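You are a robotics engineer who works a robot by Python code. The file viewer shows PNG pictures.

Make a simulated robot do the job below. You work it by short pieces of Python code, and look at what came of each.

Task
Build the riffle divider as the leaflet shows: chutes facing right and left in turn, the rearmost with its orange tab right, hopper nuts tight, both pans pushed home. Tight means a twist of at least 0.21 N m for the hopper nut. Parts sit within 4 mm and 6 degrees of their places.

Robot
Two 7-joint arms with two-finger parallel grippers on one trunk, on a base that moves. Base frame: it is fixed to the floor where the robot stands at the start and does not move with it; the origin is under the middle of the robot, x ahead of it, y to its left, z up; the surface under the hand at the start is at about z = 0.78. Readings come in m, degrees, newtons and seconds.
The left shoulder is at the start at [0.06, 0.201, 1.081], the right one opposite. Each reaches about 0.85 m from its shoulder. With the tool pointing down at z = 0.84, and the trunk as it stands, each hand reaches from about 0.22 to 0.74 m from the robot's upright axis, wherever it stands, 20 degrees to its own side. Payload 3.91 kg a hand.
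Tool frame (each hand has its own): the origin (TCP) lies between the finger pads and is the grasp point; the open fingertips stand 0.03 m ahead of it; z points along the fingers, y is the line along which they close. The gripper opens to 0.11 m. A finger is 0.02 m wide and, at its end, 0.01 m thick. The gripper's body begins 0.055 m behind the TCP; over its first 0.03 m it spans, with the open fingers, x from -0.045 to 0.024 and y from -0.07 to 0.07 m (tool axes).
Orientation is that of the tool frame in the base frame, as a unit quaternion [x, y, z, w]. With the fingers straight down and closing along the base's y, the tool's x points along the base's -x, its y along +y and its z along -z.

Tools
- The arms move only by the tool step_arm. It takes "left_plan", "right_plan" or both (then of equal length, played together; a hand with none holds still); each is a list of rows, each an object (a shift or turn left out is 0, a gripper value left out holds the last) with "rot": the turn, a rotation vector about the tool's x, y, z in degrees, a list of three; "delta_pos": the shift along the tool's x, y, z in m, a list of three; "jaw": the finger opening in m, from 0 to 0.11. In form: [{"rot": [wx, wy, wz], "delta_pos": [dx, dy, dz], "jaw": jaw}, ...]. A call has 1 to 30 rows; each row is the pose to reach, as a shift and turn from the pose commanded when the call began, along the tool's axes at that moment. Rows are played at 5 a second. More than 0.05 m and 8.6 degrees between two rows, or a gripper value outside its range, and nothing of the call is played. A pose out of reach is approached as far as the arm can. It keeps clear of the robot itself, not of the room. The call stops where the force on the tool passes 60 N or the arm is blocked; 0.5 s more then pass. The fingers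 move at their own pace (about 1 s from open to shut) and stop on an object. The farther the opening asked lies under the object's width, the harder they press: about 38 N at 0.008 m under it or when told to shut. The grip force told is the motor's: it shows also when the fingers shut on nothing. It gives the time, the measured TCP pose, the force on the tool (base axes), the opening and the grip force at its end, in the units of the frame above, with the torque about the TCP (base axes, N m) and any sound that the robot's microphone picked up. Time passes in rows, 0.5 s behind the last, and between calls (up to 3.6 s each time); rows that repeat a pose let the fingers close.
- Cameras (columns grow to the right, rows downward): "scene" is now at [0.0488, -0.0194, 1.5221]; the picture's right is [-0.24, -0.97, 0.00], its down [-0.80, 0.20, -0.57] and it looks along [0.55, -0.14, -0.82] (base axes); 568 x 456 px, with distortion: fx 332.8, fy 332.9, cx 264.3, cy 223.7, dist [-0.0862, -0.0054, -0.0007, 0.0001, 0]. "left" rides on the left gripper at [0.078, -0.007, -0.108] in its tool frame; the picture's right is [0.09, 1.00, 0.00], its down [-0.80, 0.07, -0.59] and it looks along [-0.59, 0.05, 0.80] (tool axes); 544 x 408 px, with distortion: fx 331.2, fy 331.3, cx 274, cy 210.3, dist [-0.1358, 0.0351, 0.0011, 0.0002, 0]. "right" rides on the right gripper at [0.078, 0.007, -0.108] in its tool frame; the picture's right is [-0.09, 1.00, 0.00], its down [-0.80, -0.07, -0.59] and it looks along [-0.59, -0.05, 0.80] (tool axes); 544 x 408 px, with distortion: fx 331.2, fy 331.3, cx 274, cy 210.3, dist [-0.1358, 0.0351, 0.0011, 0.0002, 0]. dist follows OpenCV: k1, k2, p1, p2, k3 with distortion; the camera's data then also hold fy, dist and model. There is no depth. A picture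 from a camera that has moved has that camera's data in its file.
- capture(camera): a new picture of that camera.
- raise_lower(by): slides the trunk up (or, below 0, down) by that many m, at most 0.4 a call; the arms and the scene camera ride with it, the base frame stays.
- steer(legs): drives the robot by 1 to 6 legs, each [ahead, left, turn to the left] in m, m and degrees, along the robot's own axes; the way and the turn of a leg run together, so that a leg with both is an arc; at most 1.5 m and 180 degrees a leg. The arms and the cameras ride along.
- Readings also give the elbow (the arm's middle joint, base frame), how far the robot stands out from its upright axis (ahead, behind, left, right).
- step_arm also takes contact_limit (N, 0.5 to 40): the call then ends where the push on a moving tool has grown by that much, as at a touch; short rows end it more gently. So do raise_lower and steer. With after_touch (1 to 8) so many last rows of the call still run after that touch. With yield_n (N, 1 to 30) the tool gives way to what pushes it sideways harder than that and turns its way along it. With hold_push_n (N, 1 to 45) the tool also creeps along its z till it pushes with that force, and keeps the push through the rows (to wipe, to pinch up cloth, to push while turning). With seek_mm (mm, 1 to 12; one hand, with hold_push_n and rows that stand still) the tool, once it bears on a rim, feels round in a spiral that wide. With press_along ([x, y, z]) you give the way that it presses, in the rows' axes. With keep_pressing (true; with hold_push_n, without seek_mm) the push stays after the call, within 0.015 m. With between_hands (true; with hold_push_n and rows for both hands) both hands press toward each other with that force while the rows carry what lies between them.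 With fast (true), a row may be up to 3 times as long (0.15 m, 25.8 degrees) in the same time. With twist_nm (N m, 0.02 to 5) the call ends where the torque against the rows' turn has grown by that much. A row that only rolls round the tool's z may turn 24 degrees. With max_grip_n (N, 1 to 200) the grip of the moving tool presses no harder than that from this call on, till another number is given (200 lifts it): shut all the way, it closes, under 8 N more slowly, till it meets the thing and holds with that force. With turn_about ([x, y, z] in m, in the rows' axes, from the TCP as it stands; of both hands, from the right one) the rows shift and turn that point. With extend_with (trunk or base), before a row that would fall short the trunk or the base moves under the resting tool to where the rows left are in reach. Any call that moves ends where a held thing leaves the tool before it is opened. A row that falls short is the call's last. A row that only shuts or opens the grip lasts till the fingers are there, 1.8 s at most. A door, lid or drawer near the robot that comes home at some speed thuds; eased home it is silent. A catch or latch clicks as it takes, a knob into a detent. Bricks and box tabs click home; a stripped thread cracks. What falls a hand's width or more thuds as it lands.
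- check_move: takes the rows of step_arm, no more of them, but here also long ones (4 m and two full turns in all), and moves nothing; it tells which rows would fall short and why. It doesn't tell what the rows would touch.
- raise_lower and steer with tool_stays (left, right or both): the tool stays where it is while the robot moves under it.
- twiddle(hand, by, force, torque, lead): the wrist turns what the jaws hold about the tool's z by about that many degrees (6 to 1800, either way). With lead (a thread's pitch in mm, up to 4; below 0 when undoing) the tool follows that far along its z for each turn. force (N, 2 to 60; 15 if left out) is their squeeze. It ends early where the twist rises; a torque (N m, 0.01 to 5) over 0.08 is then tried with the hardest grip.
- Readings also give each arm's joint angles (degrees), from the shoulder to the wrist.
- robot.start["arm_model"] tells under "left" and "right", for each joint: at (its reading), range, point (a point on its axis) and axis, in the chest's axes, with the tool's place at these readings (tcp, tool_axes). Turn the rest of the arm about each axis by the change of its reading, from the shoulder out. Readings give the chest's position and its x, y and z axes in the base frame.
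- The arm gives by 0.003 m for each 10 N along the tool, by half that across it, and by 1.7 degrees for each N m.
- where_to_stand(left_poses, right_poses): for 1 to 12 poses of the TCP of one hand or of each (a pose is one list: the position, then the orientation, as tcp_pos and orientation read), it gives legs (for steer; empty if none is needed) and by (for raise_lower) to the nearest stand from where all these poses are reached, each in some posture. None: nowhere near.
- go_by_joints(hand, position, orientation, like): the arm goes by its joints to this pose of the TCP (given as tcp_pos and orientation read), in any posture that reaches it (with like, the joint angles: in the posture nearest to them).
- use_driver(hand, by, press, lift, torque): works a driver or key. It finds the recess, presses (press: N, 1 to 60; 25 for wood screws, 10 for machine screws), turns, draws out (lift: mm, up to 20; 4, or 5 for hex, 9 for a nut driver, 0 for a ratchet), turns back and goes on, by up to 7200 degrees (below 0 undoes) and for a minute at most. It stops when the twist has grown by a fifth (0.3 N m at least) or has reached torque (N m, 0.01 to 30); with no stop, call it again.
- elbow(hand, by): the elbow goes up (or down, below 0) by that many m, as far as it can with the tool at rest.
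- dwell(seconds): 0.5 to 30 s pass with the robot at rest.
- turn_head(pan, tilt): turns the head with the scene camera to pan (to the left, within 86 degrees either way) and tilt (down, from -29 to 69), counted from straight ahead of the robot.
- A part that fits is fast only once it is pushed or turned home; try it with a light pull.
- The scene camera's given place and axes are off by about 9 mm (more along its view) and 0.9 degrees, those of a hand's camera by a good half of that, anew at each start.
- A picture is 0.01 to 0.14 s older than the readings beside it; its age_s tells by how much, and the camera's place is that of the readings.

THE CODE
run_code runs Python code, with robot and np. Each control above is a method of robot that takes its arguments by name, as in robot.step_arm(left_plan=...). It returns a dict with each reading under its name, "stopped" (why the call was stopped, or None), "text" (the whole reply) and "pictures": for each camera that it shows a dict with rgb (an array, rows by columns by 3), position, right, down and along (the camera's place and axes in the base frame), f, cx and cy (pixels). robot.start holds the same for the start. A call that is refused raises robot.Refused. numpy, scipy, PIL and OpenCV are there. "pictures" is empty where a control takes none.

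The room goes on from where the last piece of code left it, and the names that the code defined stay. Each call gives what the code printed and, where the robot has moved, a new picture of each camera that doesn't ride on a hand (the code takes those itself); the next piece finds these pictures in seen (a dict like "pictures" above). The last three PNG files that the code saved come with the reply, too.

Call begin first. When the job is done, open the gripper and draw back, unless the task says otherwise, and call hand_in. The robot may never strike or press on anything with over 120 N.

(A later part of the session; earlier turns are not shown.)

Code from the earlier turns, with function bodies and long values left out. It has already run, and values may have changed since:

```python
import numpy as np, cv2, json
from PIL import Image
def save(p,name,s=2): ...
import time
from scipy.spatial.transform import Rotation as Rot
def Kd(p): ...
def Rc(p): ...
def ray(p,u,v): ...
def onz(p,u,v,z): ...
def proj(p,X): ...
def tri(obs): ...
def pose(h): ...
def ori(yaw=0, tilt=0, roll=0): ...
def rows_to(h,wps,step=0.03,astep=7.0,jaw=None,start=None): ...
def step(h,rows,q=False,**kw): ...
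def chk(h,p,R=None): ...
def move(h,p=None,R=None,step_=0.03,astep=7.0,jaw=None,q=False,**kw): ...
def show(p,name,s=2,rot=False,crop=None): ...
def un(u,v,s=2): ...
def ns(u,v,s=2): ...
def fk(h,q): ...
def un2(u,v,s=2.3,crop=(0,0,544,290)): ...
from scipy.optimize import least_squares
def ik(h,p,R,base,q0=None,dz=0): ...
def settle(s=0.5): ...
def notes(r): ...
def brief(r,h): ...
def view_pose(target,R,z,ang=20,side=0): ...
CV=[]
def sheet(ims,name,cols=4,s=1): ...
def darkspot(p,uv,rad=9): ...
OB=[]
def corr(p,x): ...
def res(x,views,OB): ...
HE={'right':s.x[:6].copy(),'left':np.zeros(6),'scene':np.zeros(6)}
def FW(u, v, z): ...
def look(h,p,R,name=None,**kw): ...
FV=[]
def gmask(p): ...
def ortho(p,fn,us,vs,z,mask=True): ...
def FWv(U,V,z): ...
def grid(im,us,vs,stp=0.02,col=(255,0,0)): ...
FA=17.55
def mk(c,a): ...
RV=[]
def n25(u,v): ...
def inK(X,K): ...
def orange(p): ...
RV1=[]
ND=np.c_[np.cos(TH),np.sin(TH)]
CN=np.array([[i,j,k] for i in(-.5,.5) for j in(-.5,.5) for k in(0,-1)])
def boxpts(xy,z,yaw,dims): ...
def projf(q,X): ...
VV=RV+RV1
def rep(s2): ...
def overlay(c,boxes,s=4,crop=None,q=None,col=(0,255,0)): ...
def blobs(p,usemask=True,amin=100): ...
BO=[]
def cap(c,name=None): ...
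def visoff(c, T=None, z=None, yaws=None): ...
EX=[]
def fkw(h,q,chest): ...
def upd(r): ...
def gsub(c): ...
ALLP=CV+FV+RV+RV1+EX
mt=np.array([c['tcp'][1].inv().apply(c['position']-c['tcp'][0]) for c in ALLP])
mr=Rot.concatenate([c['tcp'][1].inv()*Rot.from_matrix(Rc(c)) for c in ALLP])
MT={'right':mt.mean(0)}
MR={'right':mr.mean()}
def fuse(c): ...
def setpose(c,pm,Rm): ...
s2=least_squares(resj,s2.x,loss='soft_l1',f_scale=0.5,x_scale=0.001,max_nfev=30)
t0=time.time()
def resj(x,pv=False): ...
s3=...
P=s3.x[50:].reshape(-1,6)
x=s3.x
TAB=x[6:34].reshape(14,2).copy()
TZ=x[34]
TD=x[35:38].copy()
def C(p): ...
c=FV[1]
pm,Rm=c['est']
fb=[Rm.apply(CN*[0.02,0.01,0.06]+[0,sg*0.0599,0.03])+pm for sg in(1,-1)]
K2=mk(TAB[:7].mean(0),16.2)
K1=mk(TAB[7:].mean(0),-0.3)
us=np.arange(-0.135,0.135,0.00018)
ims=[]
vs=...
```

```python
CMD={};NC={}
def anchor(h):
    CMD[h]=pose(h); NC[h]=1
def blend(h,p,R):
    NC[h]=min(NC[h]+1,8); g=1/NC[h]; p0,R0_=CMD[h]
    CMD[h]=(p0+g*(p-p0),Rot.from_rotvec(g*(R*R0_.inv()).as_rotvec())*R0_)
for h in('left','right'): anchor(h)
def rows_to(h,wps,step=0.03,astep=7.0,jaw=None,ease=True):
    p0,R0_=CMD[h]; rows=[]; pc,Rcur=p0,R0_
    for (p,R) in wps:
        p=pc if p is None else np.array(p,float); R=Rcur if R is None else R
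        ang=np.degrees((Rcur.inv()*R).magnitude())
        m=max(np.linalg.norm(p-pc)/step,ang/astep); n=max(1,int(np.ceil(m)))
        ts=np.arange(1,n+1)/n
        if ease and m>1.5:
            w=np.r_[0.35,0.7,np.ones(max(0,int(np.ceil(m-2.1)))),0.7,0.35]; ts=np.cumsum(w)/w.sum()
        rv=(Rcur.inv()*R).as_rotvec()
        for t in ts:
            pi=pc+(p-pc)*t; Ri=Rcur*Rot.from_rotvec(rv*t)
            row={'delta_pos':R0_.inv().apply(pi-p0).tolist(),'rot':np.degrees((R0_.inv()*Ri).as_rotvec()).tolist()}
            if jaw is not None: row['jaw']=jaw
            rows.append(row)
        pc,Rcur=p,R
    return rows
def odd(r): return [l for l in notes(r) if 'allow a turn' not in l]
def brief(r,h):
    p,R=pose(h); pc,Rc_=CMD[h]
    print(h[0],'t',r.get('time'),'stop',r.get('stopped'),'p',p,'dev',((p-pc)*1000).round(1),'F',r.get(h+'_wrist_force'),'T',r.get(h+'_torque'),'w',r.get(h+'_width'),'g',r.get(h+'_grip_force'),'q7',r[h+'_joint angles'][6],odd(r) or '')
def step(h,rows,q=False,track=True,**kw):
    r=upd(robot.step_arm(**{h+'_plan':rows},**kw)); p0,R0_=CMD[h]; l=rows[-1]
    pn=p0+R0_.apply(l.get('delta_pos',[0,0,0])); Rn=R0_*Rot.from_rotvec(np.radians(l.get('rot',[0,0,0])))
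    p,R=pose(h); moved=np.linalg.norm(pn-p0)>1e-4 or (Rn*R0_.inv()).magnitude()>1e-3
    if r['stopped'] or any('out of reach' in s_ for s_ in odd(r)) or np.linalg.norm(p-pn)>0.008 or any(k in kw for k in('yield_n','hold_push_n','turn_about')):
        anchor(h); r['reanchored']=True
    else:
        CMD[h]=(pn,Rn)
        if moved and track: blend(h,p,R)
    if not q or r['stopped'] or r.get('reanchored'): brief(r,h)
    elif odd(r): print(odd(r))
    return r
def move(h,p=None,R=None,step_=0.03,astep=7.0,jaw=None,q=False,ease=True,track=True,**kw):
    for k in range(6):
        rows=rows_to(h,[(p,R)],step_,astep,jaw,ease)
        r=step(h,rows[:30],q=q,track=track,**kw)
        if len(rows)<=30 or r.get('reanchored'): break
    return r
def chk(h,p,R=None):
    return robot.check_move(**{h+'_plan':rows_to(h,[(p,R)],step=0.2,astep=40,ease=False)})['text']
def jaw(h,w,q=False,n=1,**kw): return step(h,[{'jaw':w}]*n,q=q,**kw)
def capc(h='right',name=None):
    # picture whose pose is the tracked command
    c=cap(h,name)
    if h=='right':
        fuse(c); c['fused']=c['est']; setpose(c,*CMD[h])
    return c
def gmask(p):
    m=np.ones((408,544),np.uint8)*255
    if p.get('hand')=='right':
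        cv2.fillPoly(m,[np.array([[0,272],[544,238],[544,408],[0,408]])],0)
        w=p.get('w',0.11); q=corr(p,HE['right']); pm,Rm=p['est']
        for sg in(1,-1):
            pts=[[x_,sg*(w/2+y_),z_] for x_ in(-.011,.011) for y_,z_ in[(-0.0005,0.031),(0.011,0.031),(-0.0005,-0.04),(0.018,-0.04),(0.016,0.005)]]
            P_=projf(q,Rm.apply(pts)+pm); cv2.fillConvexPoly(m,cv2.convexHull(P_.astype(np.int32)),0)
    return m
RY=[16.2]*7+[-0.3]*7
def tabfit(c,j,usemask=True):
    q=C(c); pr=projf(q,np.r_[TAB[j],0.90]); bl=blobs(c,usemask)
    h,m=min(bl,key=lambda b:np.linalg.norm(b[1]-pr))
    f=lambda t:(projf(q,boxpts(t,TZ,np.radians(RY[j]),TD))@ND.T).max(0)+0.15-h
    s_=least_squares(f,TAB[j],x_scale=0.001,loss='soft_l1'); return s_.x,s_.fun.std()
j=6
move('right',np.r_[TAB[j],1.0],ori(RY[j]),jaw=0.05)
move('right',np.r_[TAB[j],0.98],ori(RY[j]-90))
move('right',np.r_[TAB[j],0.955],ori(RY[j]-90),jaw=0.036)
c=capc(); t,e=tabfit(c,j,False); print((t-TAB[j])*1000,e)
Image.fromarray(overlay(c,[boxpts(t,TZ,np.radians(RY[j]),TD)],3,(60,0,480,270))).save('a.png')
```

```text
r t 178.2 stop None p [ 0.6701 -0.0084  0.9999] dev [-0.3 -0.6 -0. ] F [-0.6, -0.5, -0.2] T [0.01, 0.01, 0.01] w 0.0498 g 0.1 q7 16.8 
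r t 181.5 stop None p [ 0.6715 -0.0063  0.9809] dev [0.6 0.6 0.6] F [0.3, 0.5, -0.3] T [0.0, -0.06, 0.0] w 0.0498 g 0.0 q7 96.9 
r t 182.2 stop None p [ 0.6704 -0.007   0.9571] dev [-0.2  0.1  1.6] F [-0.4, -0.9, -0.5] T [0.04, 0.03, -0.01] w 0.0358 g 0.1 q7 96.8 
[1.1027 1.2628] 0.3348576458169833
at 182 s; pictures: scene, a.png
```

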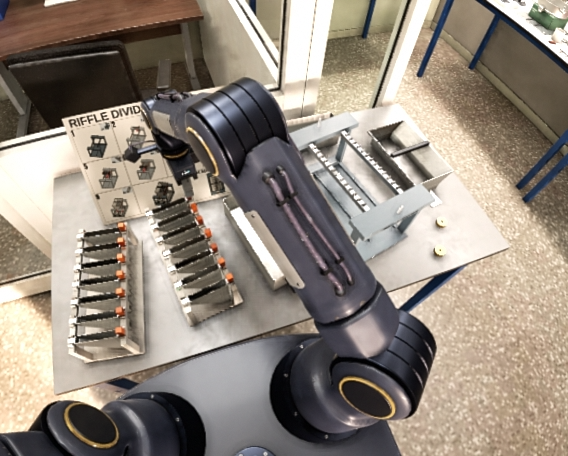

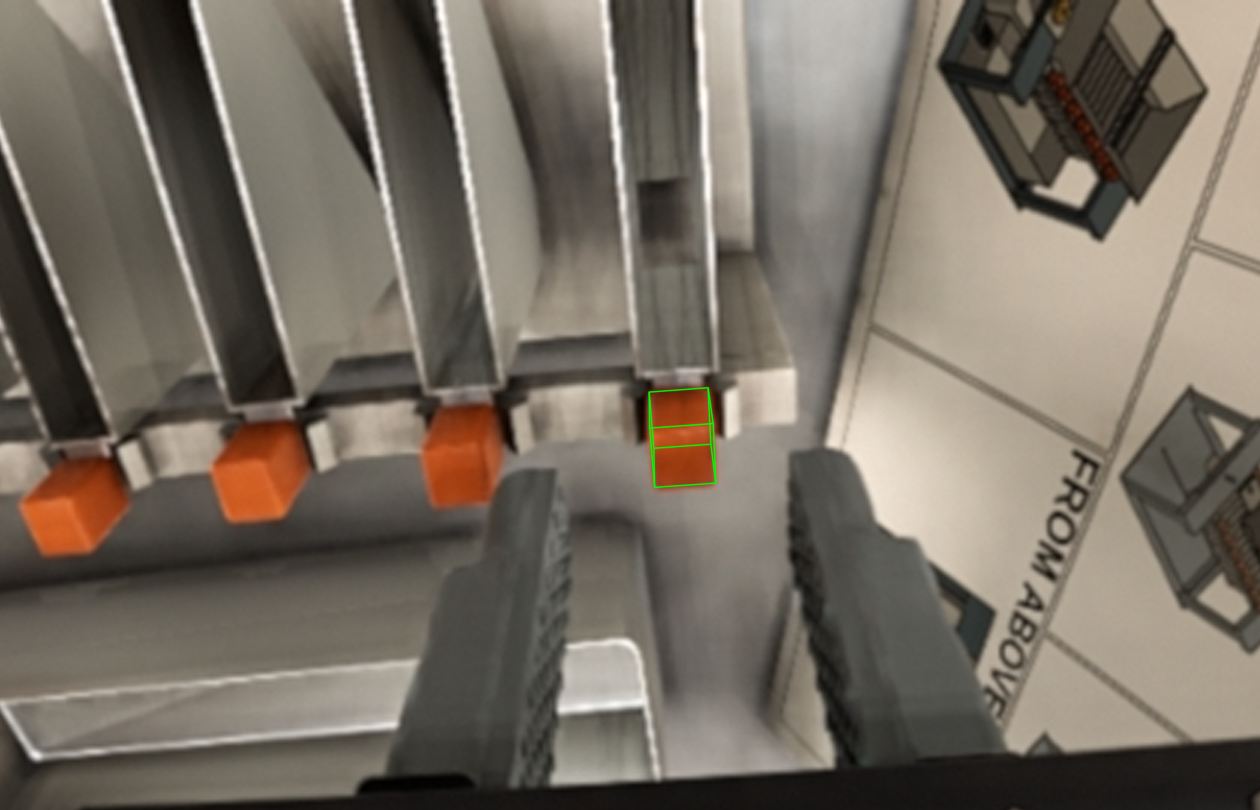

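```python
GZ=TZ+0.018
r=move('right',np.r_[t,GZ],None,step_=0.005,jaw=0.03,contact_limit=5,track=False)
c=capc(); t2,e=tabfit(c,j,False); print((t2-t)*1000,e)
Image.fromarray(overlay(c,[boxpts(t2,TZ,np.radians(RY[j]),TD)],4,(150,0,420,270))).save('a.png')
```

```text
r t 184.3 stop None p [ 0.6711 -0.0059  0.925 ] dev [-0.7  0.   0.5] F [-0.5, -0.2, -0.3] T [-0.01, 0.0, -0.01] w 0.0297 g 0.2 q7 96.4 
[-0.716  -0.4451] 0.5217151493750746
at 184 s; pictures: scene, a.png
```

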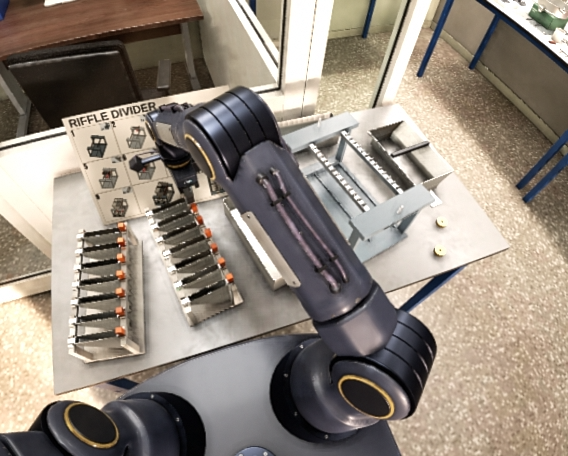

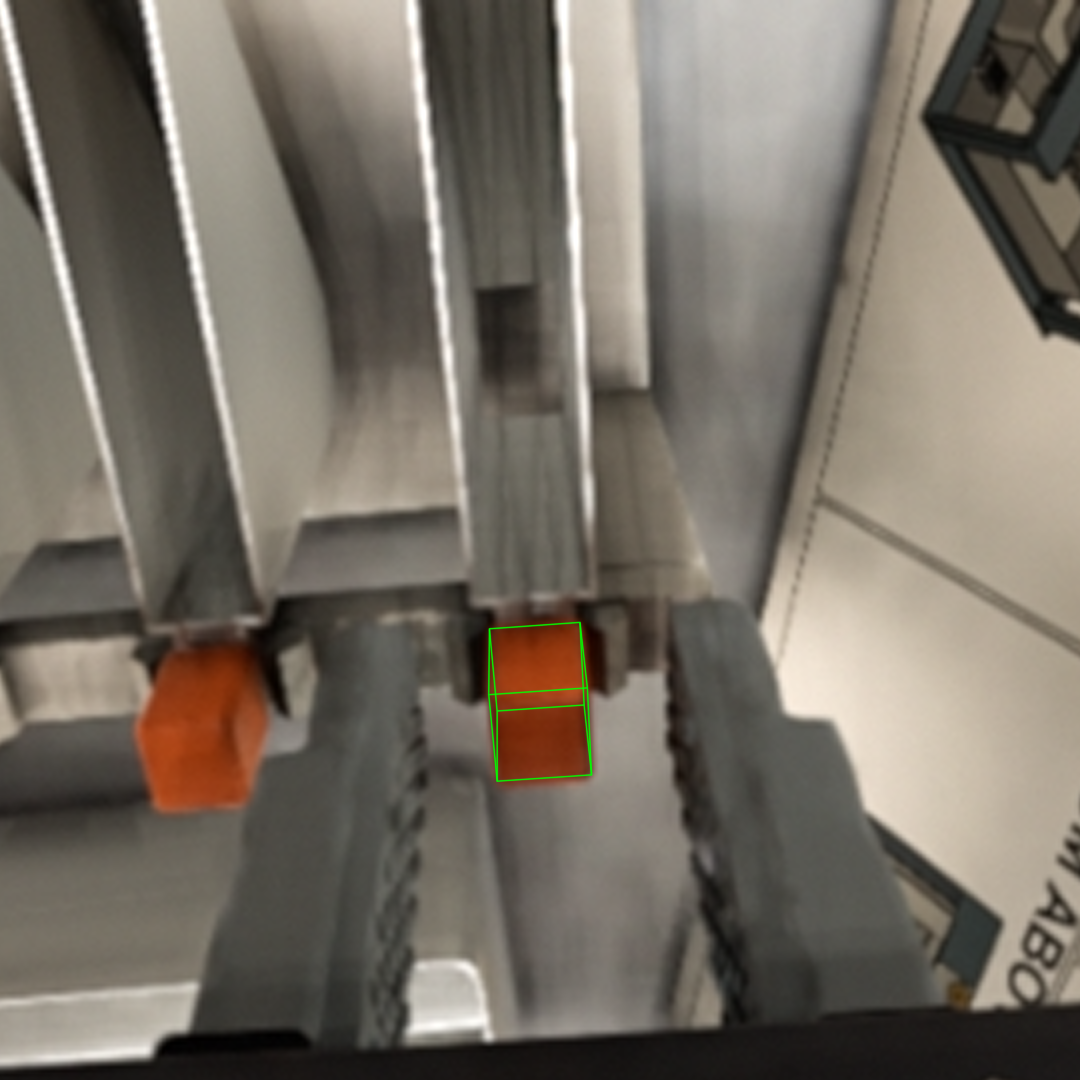

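```python
r=jaw('right',0.0,max_grip_n=38); cg=capc()
r=move('right',CMD['right'][0]+[0,0,0.015],None,step_=0.004,contact_limit=8,track=False); cl=capc()
r=move('right',np.r_[CMD['right'][0][:2],1.0],None,step_=0.012); ch=capc()
r=settle(1.0); print(r['right_wrist_force'],r['right_torque'])
sheet([cv2.resize(c['rgb'][0:270,220:345],None,fx=4,fy=4,interpolation=cv2.INTER_CUBIC) for c in(cg,cl,ch)],'a.png',3)
```

```text
r t 185.1 stop None p [ 0.6712 -0.006   0.9253] dev [-0.6 -0.1  0.8] F [1.2, 1.1, 2.8] T [-0.02, -0.06, 0.02] w 0.0114 g 38.2 q7 96.5 
r t 186.6 stop None p [ 0.6723 -0.0047  0.9402] dev [0.5 1.2 0.7] F [-0.5, 1.0, -0.6] T [-0.04, 0.0, 0.03] w 0.0114 g 38.1 q7 96.7 
r t 188.3 stop None p [ 0.6718 -0.0069  1.0007] dev [ 0.  -0.8  0.6] F [-0.1, 0.1, -1.0] T [-0.04, -0.01, -0.01] w 0.0114 g 38.2 q7 97.2 
[0.6, -0.1, -1.6] [-0.03, -0.03, 0.04]
at 189 s; pictures: scene, a.png
```

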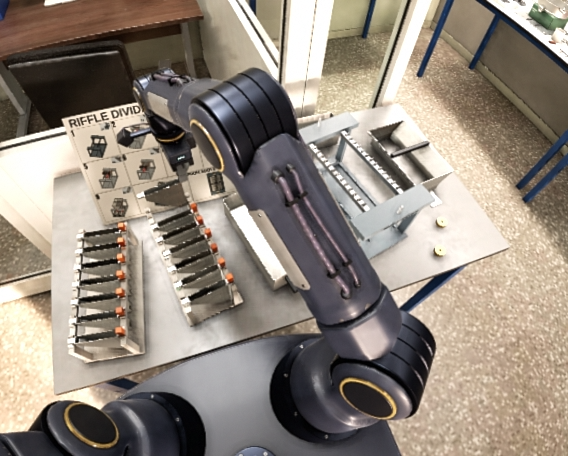

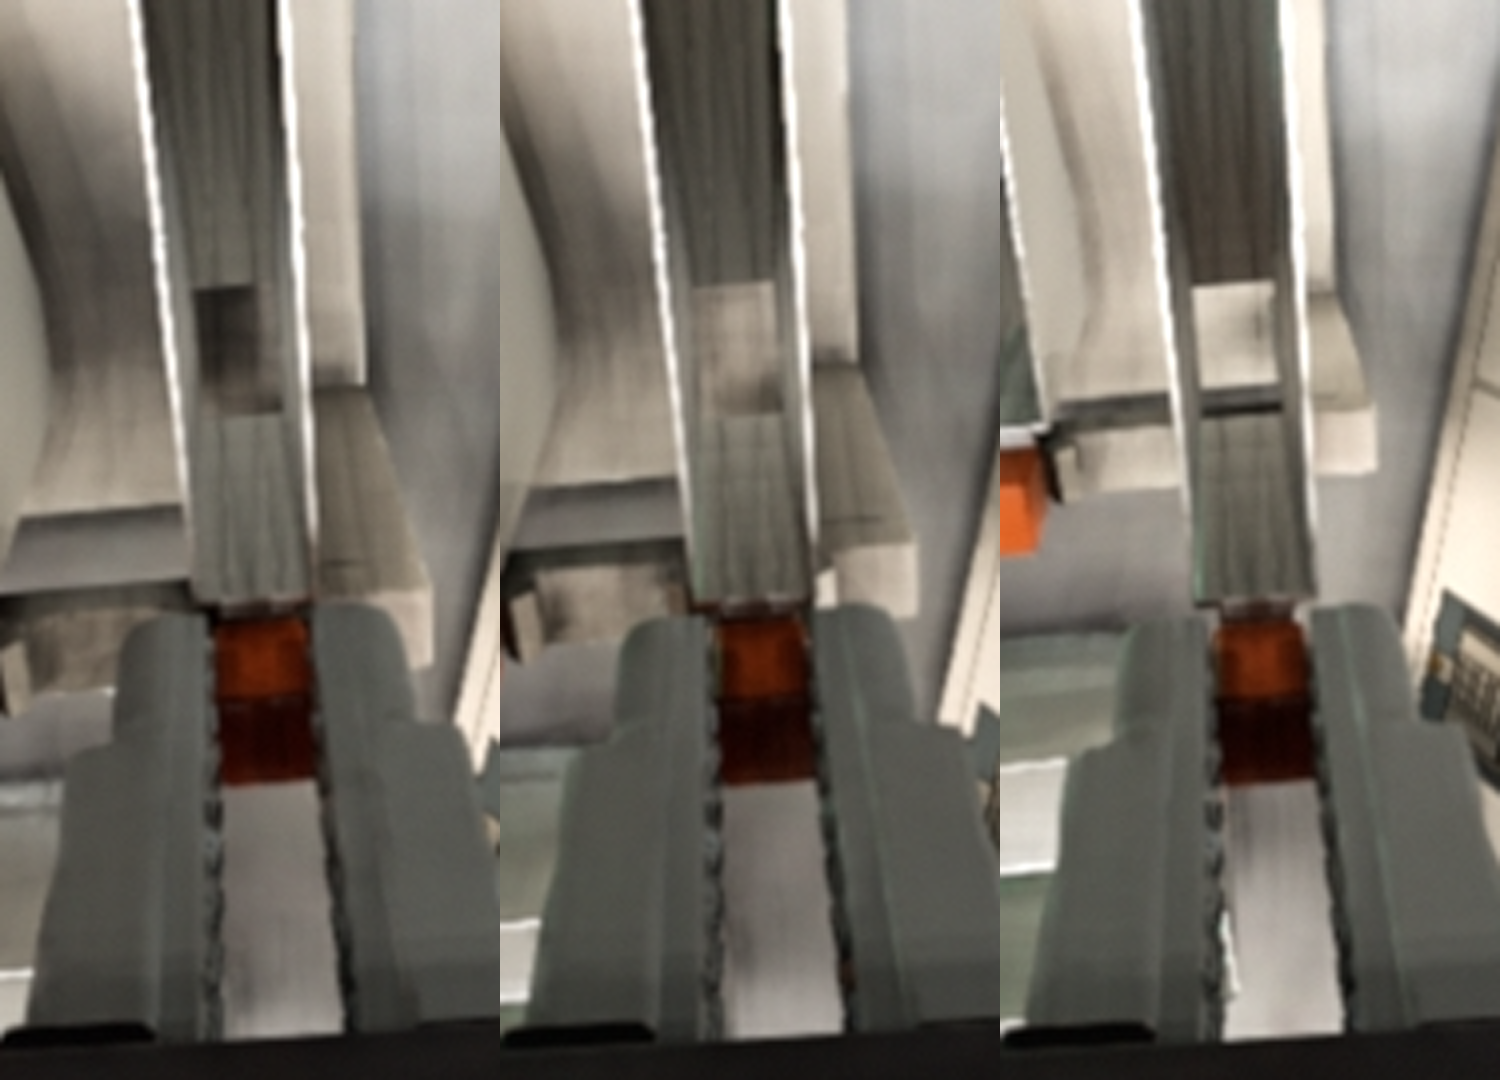

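```python
r=move('right',np.r_[CMD['right'][0][:2],1.06],None,step_=0.02)
S=cap('scene'); 
p,R=CMD['right']
def plane_fn(p,R,y=0):
    def fn(U,V,z):
        X=R.apply(np.stack([U.ravel(),np.full(U.size,y),V.ravel()],1))+p
        return X[:,0].reshape(U.shape),X[:,1].reshape(U.shape),X[:,2].reshape(U.shape)
    return fn
us=np.arange(0.14,-0.04,-0.0003); vs=np.arange(-0.02,0.16,0.0003)
Image.fromarray(grid(ortho(S,plane_fn(p,R,-0.008),us,vs,0,False)[0],us,vs,0.02)).save('a.png')
for k,(v,yw) in enumerate([(-0.0537,-90),(0.0537,90)]):
    for u in(0.1105,-0.1105):
        print(ik('right',FW(u,v,1.13),ori(FA+yw),(0.094,-0.059,5.6),dz=0.05))
```

```text
r t 190.9 stop None p [ 0.6717 -0.0054  1.06  ] dev [-0.1  0.6  0. ] F [-0.8, 0.1, -1.1] T [-0.03, 0.0, -0.02] w 0.0114 g 38.1 q7 97.7 
(array([ 16.6104,  60.2745,   6.9187,   9.4559, -26.3315, 104.0195,  56.7055]), np.float64(0.0014036799749994112))
(array([ 30.2767,  15.9038,  -0.2954,  80.1895, -17.8123,  74.2213,  50.9176]), np.float64(4.341629866775978e-05))
(array([  17.0072,   45.1623,   25.317 ,   47.4004,  -37.6821,   90.8215, -100.8054]), np.float64(0.0011361286650161666))
(array([  21.4745,    6.8088,    3.8175,   97.9999,  -20.8078,   70.2029, -113.3999]), np.float64(1.5066389670350004e-05))
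at 191 s; pictures: scene, a.png
```

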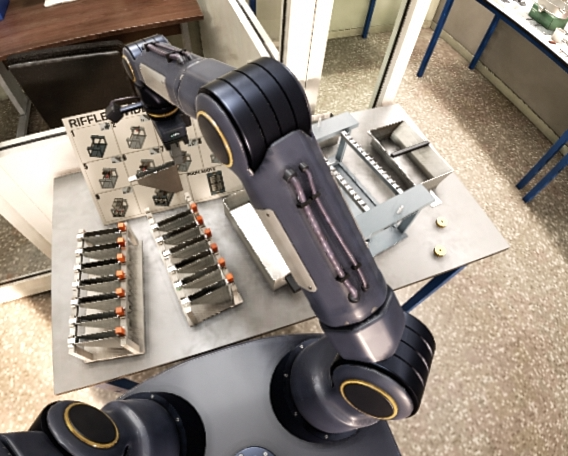

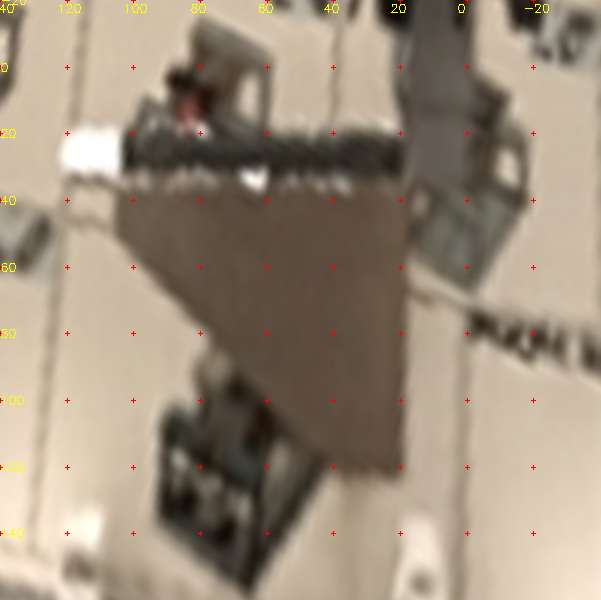

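```python
def slot(k):  # k=0 rearmost; returns u, side(-1 right,+1 left), tool yaw
    sd=-1 if k%2==0 else 1
    return 0.1105-0.017*k, sd, FA+90*sd
TV=0.0537
k=0; u,sd,yw=slot(k)
r=move('right',[0.62,-0.06,1.12],None,step_=0.02,q=True)
print(chk('right',FW(u-0.03,sd*(TV-0.008),1.12),ori(yw)))
r=move('right',FW(u-0.03,sd*(TV-0.008),1.12),ori(yw))
c1=capc(); show(c1,'a.png',2.5,False,(0,0,544,280))
```

```text
every row is in reach
r t 196.9 stop None p [ 0.7266 -0.4452  1.1209] dev [ 1.2 -0.1  0.8] F [0.1, -0.1, -0.1] T [-0.02, 0.02, 0.01] w 0.0114 g 38.0 q7 51.6
at 197 s; pictures: scene, a.png
```

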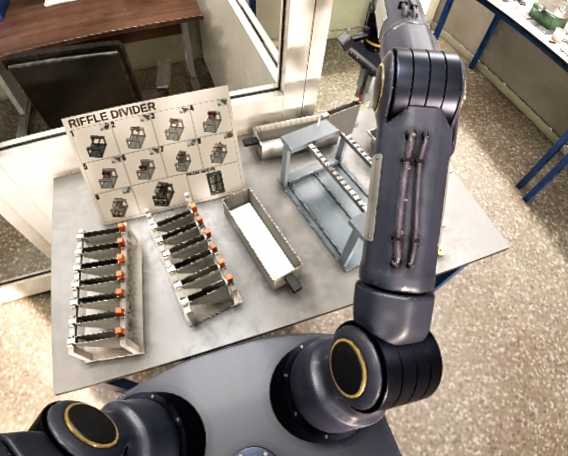

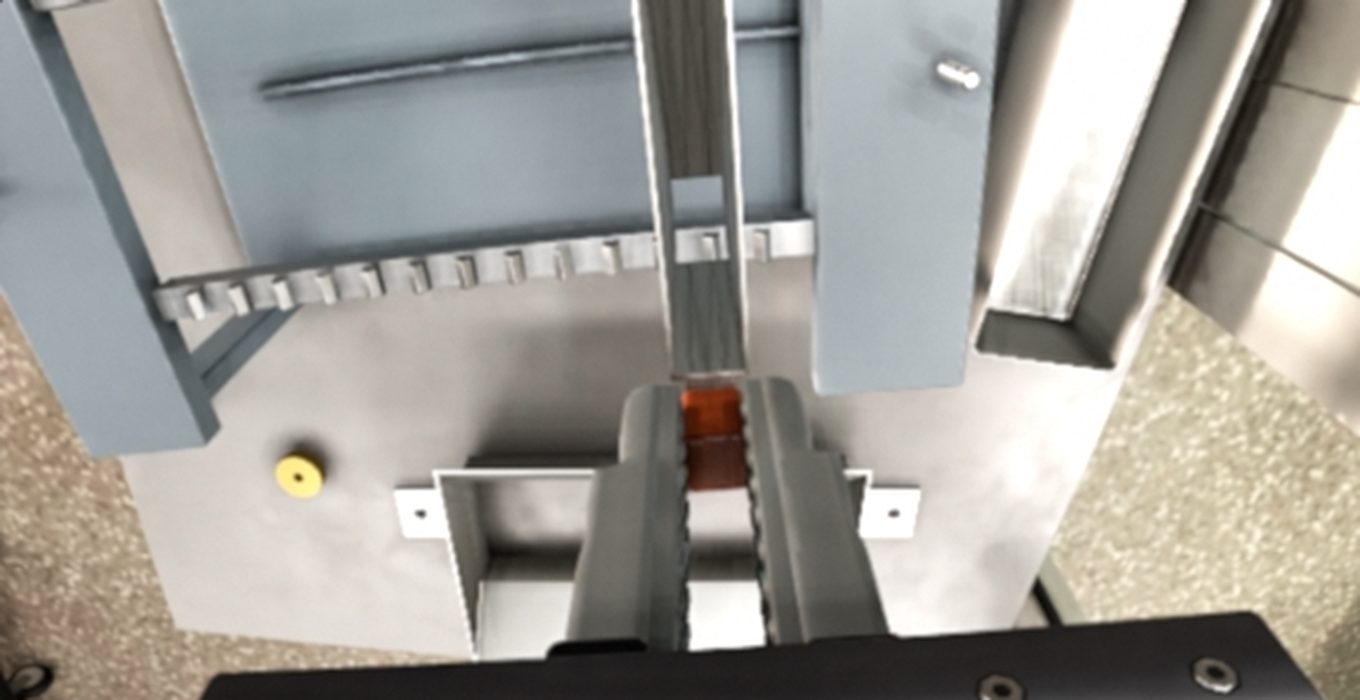

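```python
r=move('right',FW(u-0.03,sd*(TV-0.008),1.03),ori(yw),step_=0.012,contact_limit=4)
r=move('right',FW(u-0.008,sd*(TV-0.001),1.025),ori(yw),step_=0.008,contact_limit=4)
r=move('right',FW(u-0.004,sd*TV,1.012),ori(yw),step_=0.005,contact_limit=4)
settle(0.5); c2=capc()
def slotview(c,k,name=None,half=0.06):
    u,sd,yw=slot(k); zt=c['est'][0][2]-0.035
    us=np.arange(u-half,u+half*0.6,0.00015); vs=np.arange(0.0,0.075,0.00015)*sd
    if sd>0: vs=vs[::-1]
    a=ortho(c,FWv,us,vs,0.955,False)[0].copy(); b=ortho(c,FWv,us,vs,zt,False)[0].copy()
    px=lambda U,V:(int(round((U-us[0])/(us[1]-us[0]))),int(round((V-vs[0])/(vs[1]-vs[0]))))
    for i in range(13):
        U=(i-6)*0.017; cv2.line(a,px(U,sd*0.040),px(U,sd*0.048),(0,255,0),1)
    for V in(0.0465,0.0582): cv2.line(a,px(us[0],sd*V),px(us[-1],sd*V),(0,255,0),1)
    uc=inK(c['est'][0],FWv)
    for d in(-0.00775,0.00775): cv2.line(b,px(uc[0]+d,0),px(uc[0]+d,uc[1]-sd*0.009),(0,255,0),1)
    cv2.line(b,px(uc[0]-0.015,uc[1]-sd*0.009),px(uc[0]+0.015,uc[1]-sd*0.009),(0,255,0),1)
    im=np.concatenate([grid(a,us,vs,0.01),grid(b,us,vs,0.01)],1)
    if name: Image.fromarray(im).save(name)
    return im
slotview(c2,0,'b.png'); show(c2,'a.png',2.5,False,(0,0,544,280)); print(inK(c2['est'][0],FWv),inK(c2['fused'][0],FWv))
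```

```text
r t 200.9 stop None p [ 0.7253 -0.4453  1.0295] dev [ 0.  -0.2 -0.4] F [0.2, -0.1, -0.7] T [-0.04, -0.01, -0.01] w 0.0114 g 37.9 q7 50.9 
r t 202.4 stop None p [ 0.7498 -0.4449  1.0248] dev [ 1.3  0.2 -0.2] F [0.3, 0.4, -0.5] T [-0.04, -0.02, 0.0] w 0.0114 g 37.6 q7 51.8 
r t 203.8 stop None p [ 0.7523 -0.4437  1.0121] dev [-0.1  1.   0.1] F [-1.5, 2.7, -0.3] T [0.1, 0.06, -0.01] w 0.0114 g 37.9 q7 51.9 
[ 0.1065 -0.0536  1.012 ] [ 0.1074 -0.0535  1.0119]
at 204 s; pictures: scene, b.png, a.png
```

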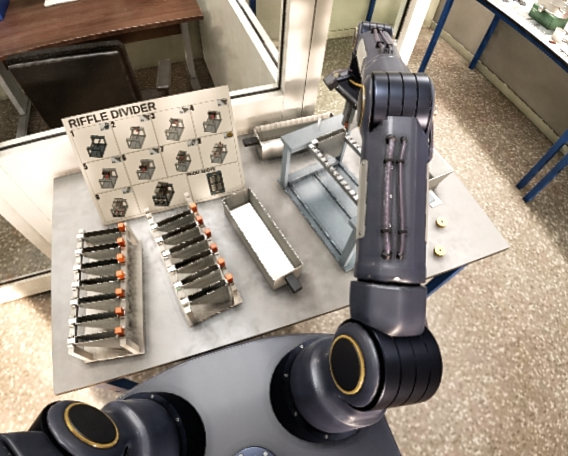

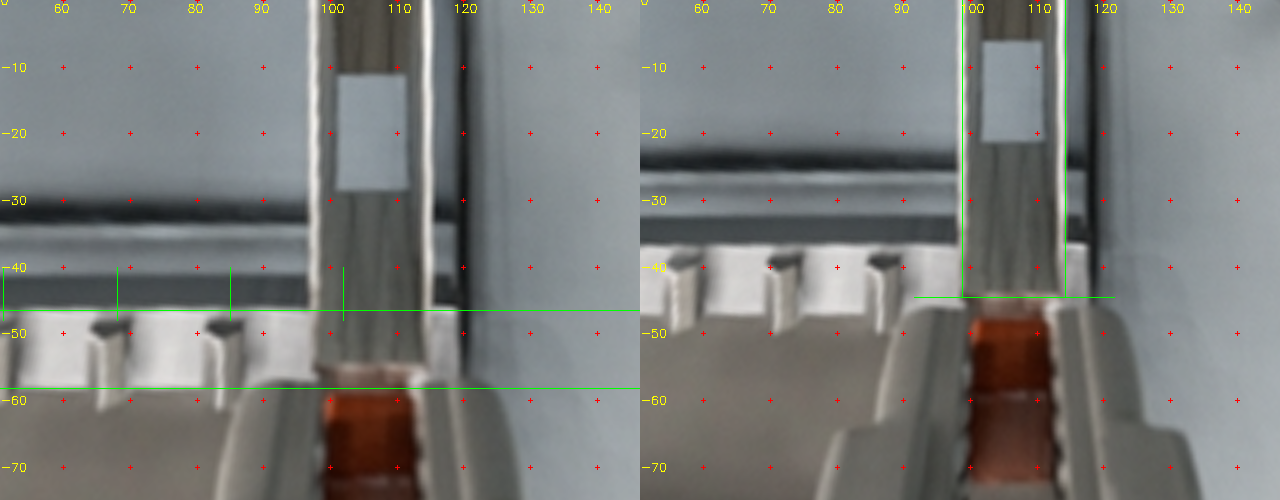

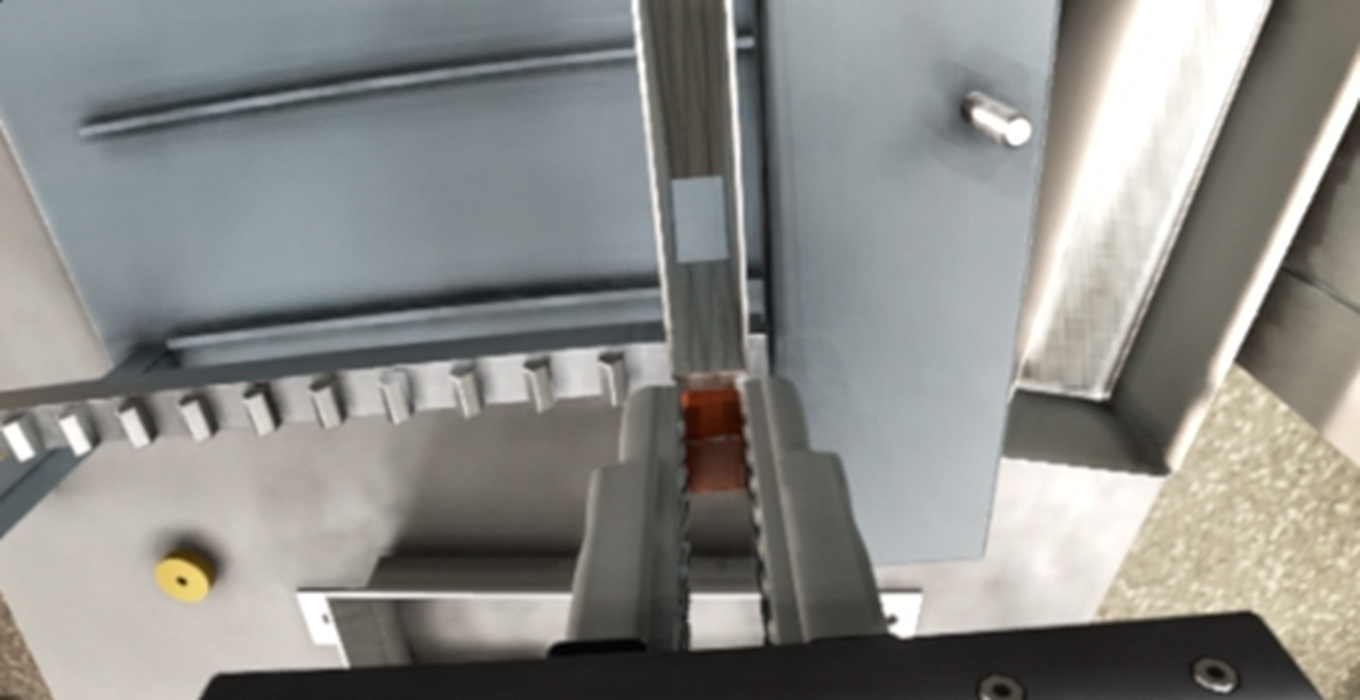

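```python
r=move('right',FW(0.1097,sd*(TV-0.0012),1.012),ori(yw),step_=0.003,contact_limit=4,track=False)
r=settle(0.6); print(r['right_wrist_force'],r['right_torque'])
r=move('right',FW(0.1097,sd*(TV-0.0012),0.990),ori(yw),step_=0.002,contact_limit=3,track=False,ease=False)
r=settle(0.6); print(r['right_wrist_force'],r['right_torque'],inK(pose('right')[0],FWv))
c3=capc(); slotview(c3,0,'b.png'); show(c3,'a.png',4,False,(150,0,420,270))
```

```text
r t 205.0 stop None p [ 0.7549 -0.4431  1.0124] dev [-0.2 -0.4  0.4] F [-1.0, 0.1, -0.3] T [-0.04, -0.01, 0.0] w 0.0114 g 38.4 q7 52.2 
[-0.5, -0.6, -1.7] [-0.04, 0.0, 0.03]
r t 208.2 stop stopped in row 10 (right hand): the force on the tool changed by as much as was asked; the commanded pose now lies on the row's line, as far along as the tool got p [ 0.756  -0.4424  0.9979] dev [0. 0. 0.] F [0.0, 0.0, -0.4] T [0.0, 0.03, 0.04] w 0.0114 g 37.5 q7 52.2 
[-0.3, -0.4, -0.9] [0.01, -0.01, -0.04] [ 0.1107 -0.0524  0.9979]
at 209 s; pictures: scene, b.png, a.png
```

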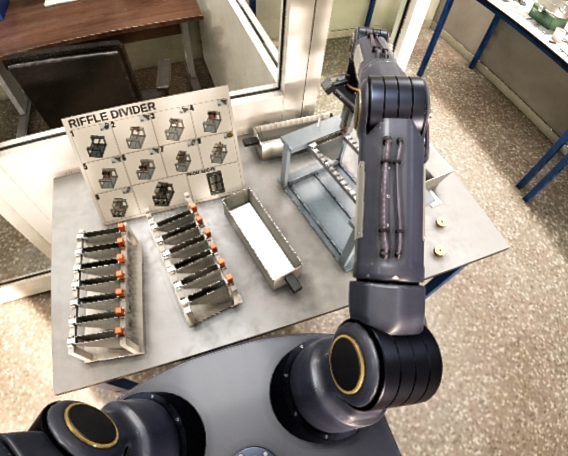

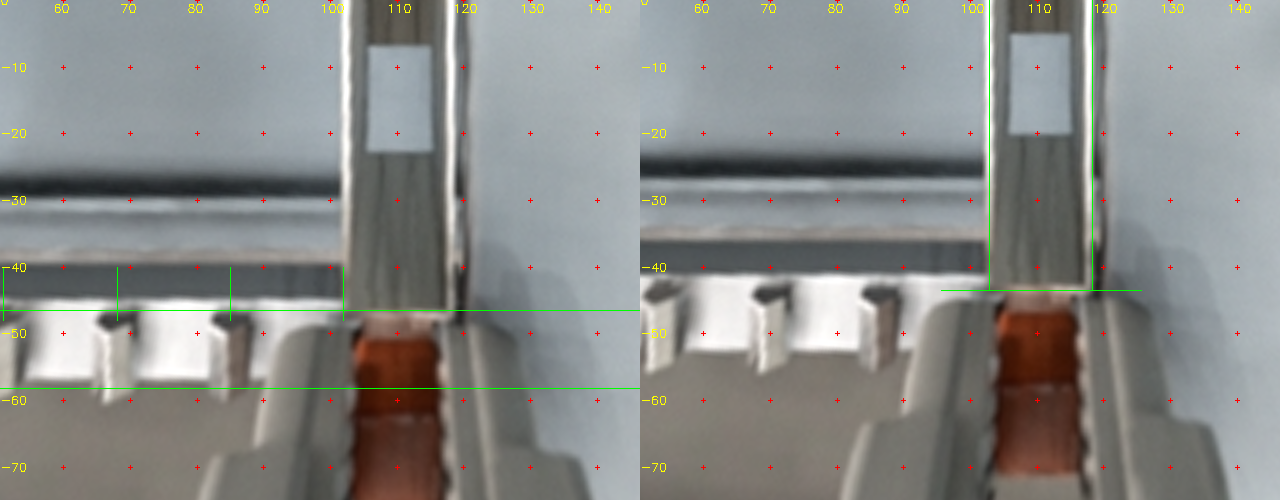

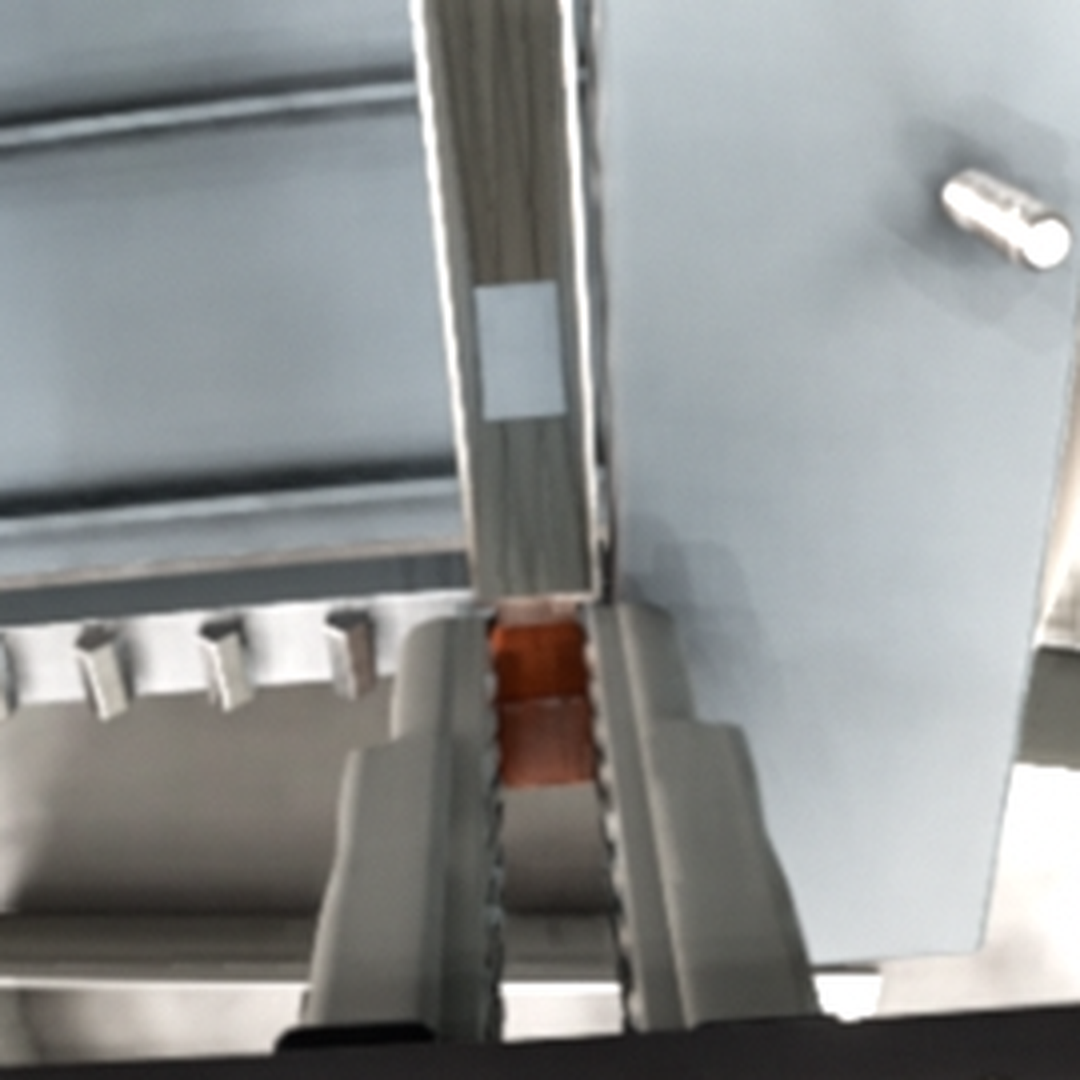

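```python
ims=[]
for z in (0.960,0.964,0.968):
    us=np.arange(0.105,0.185,0.0002); vs=np.arange(-0.07,-0.125,-0.0002)
    for c in (FV[2],c1,c2,c3):
        ims.append(grid(ortho(c,FWv,us,vs,z,False)[0],us,vs,0.01))
sheet(ims,'a.png',4)
ims=[]
for z in (0.880,0.885):
    us=np.arange(-0.06,0.06,0.00016); vs=np.arange(0.025,-0.02,-0.00016)
    for c in (RV[0],RV[5]):
        ims.append(grid(ortho(c,K2,us,vs,z,False)[0],us,vs,0.01))
    vs=np.arange(0.13,0.085,-0.00016)[:len(vs)]
    for c in (RV[0],RV[5]):
        ims.append(grid(ortho(c,K2,us,vs,z,False)[0],us,vs,0.01))
sheet(ims,'b.png',2)
```

```text
at 209 s; pictures: a.png, b.png
```

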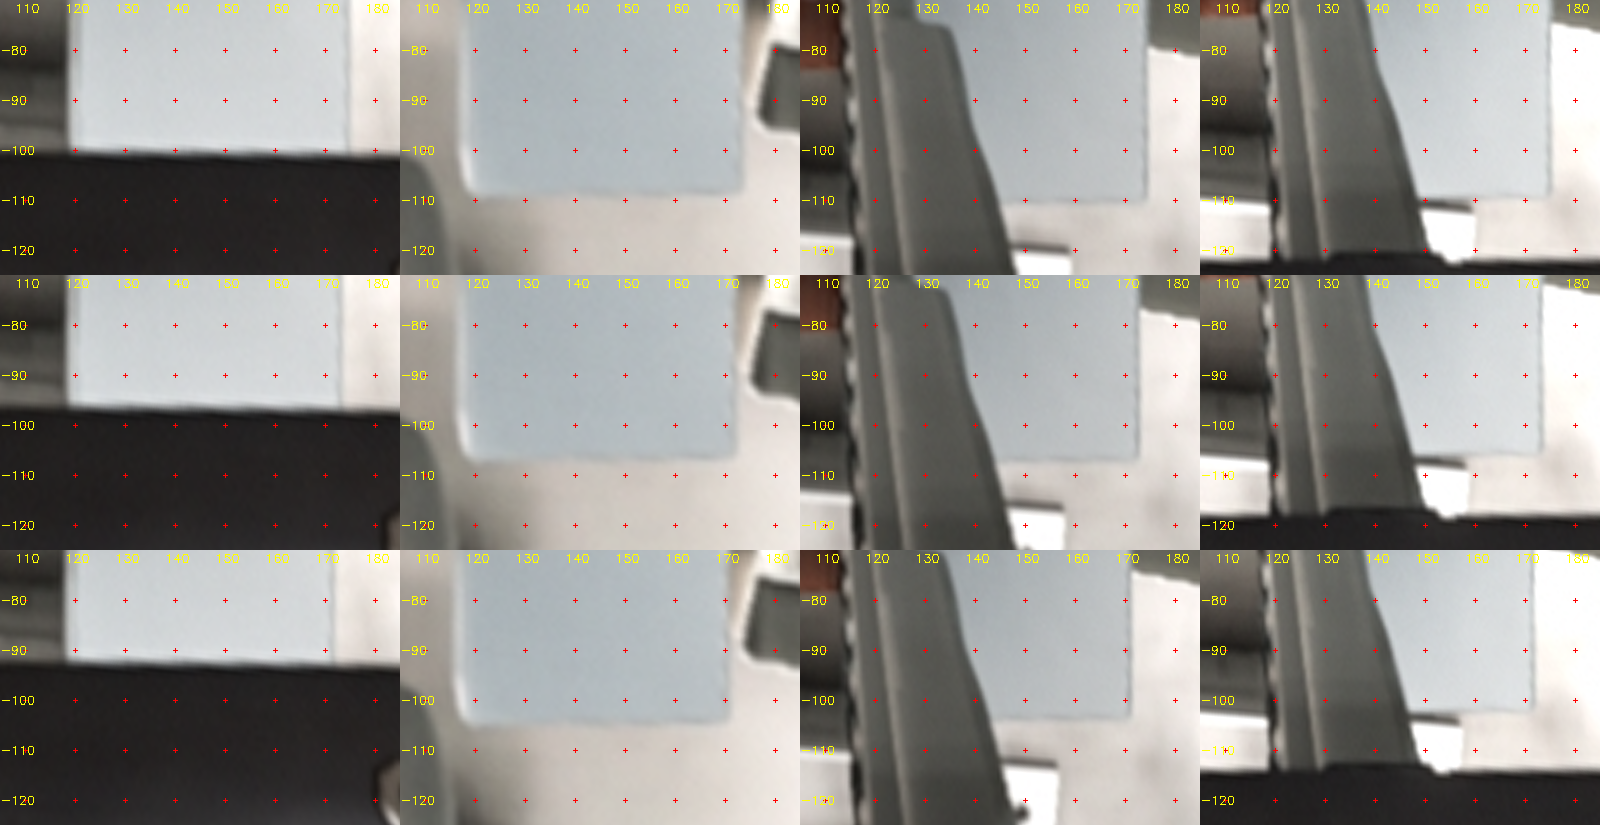

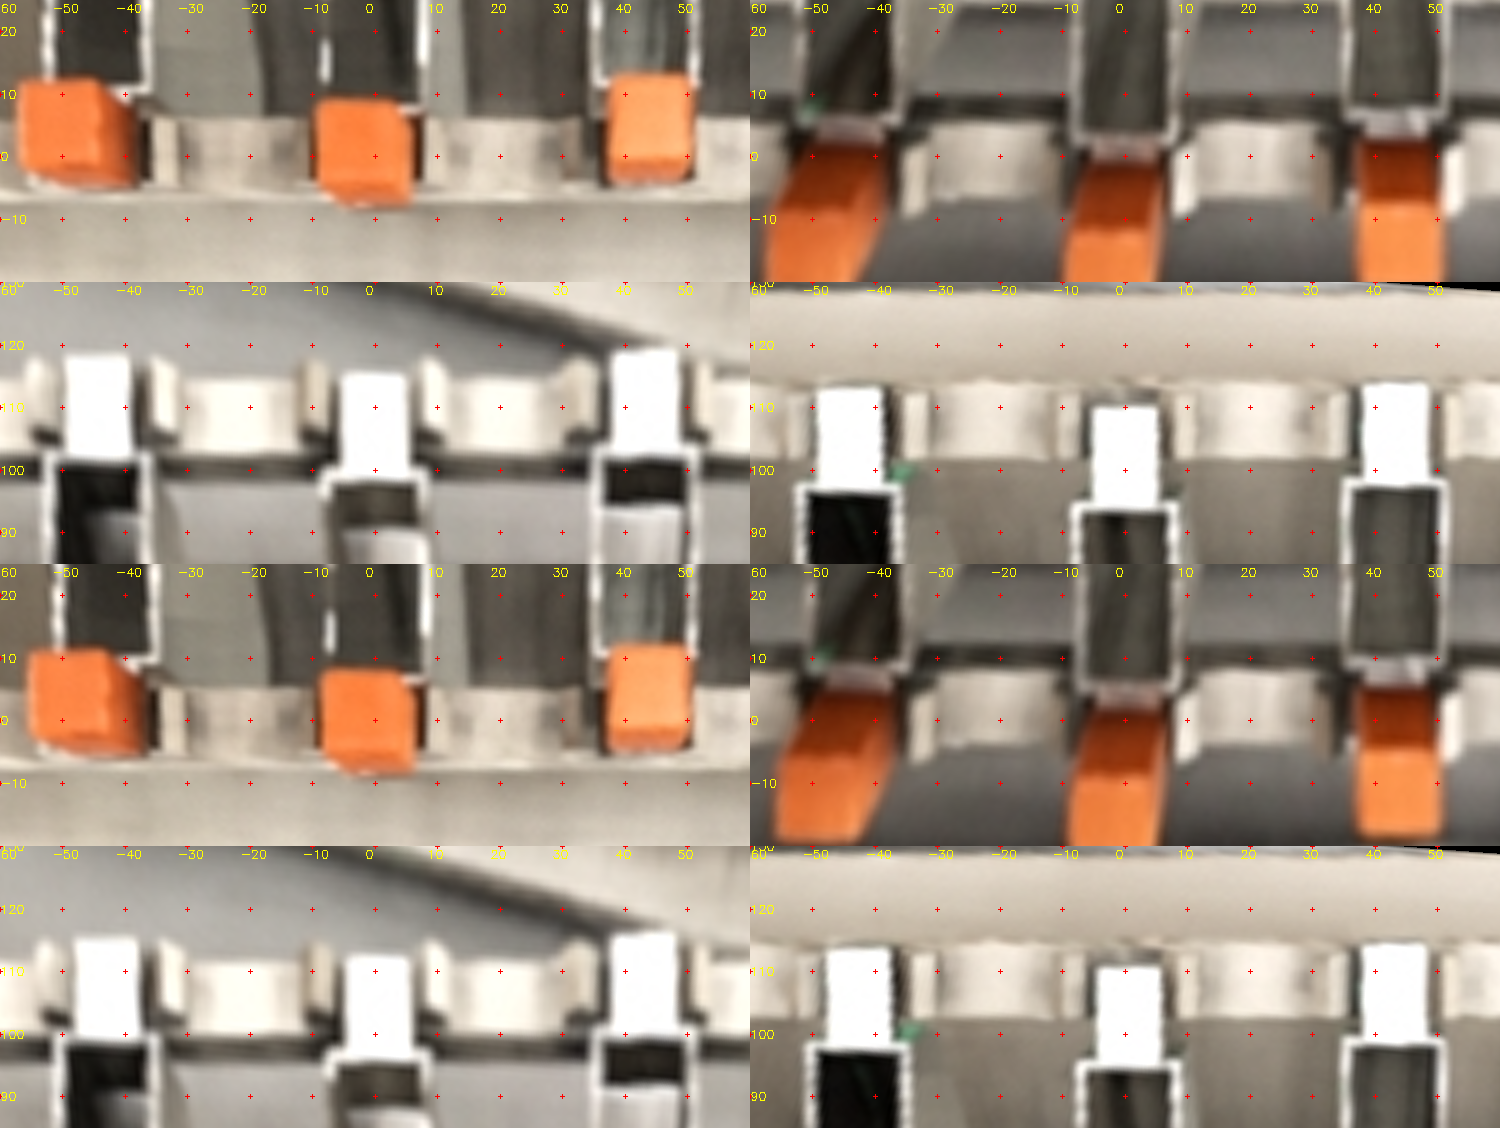

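```python
r=jaw('right',0.021)
r=move('right',CMD['right'][0]+[0,0,0.03],None,step_=0.006,contact_limit=4)
c4=look('right',FW(0.085,0.0,1.04),ori(FA-90),jaw=0.11); fuse(c4)
def fview(c,name=None,z=0.9605,u0=-0.13,u1=0.135,res=0.0002):
    us=np.arange(u0,u1,res); vs=np.arange(0.075,-0.075,-res)
    im=ortho(c,FWv,us,vs,z,False)[0].copy()
    for i in range(14):
        X=int(round(((i-6.5)*0.017-us[0])/res)); cv2.line(im,(X,int(0.070/res)),(X,int(0.080/res)),(0,255,0),1)
    im=grid(im,us,vs,0.02)
    if name: Image.fromarray(im).save(name)
    return im
_=fview(c4,'a.png')
```

```text
r t 209.3 stop None p [ 0.7561 -0.442   0.998 ] dev [0.1 0.4 0.1] F [0.5, 0.5, 0.7] T [0.02, 0.01, 0.01] w 0.0213 g 0.0 q7 52.3 
r t 211.5 stop None p [ 0.7552 -0.443   1.0278] dev [-0.4 -0.3 -0. ] F [0.3, -0.1, -0.5] T [0.01, 0.0, 0.02] w 0.0213 g 0.0 q7 52.5
at 213 s; pictures: scene, a.png
```

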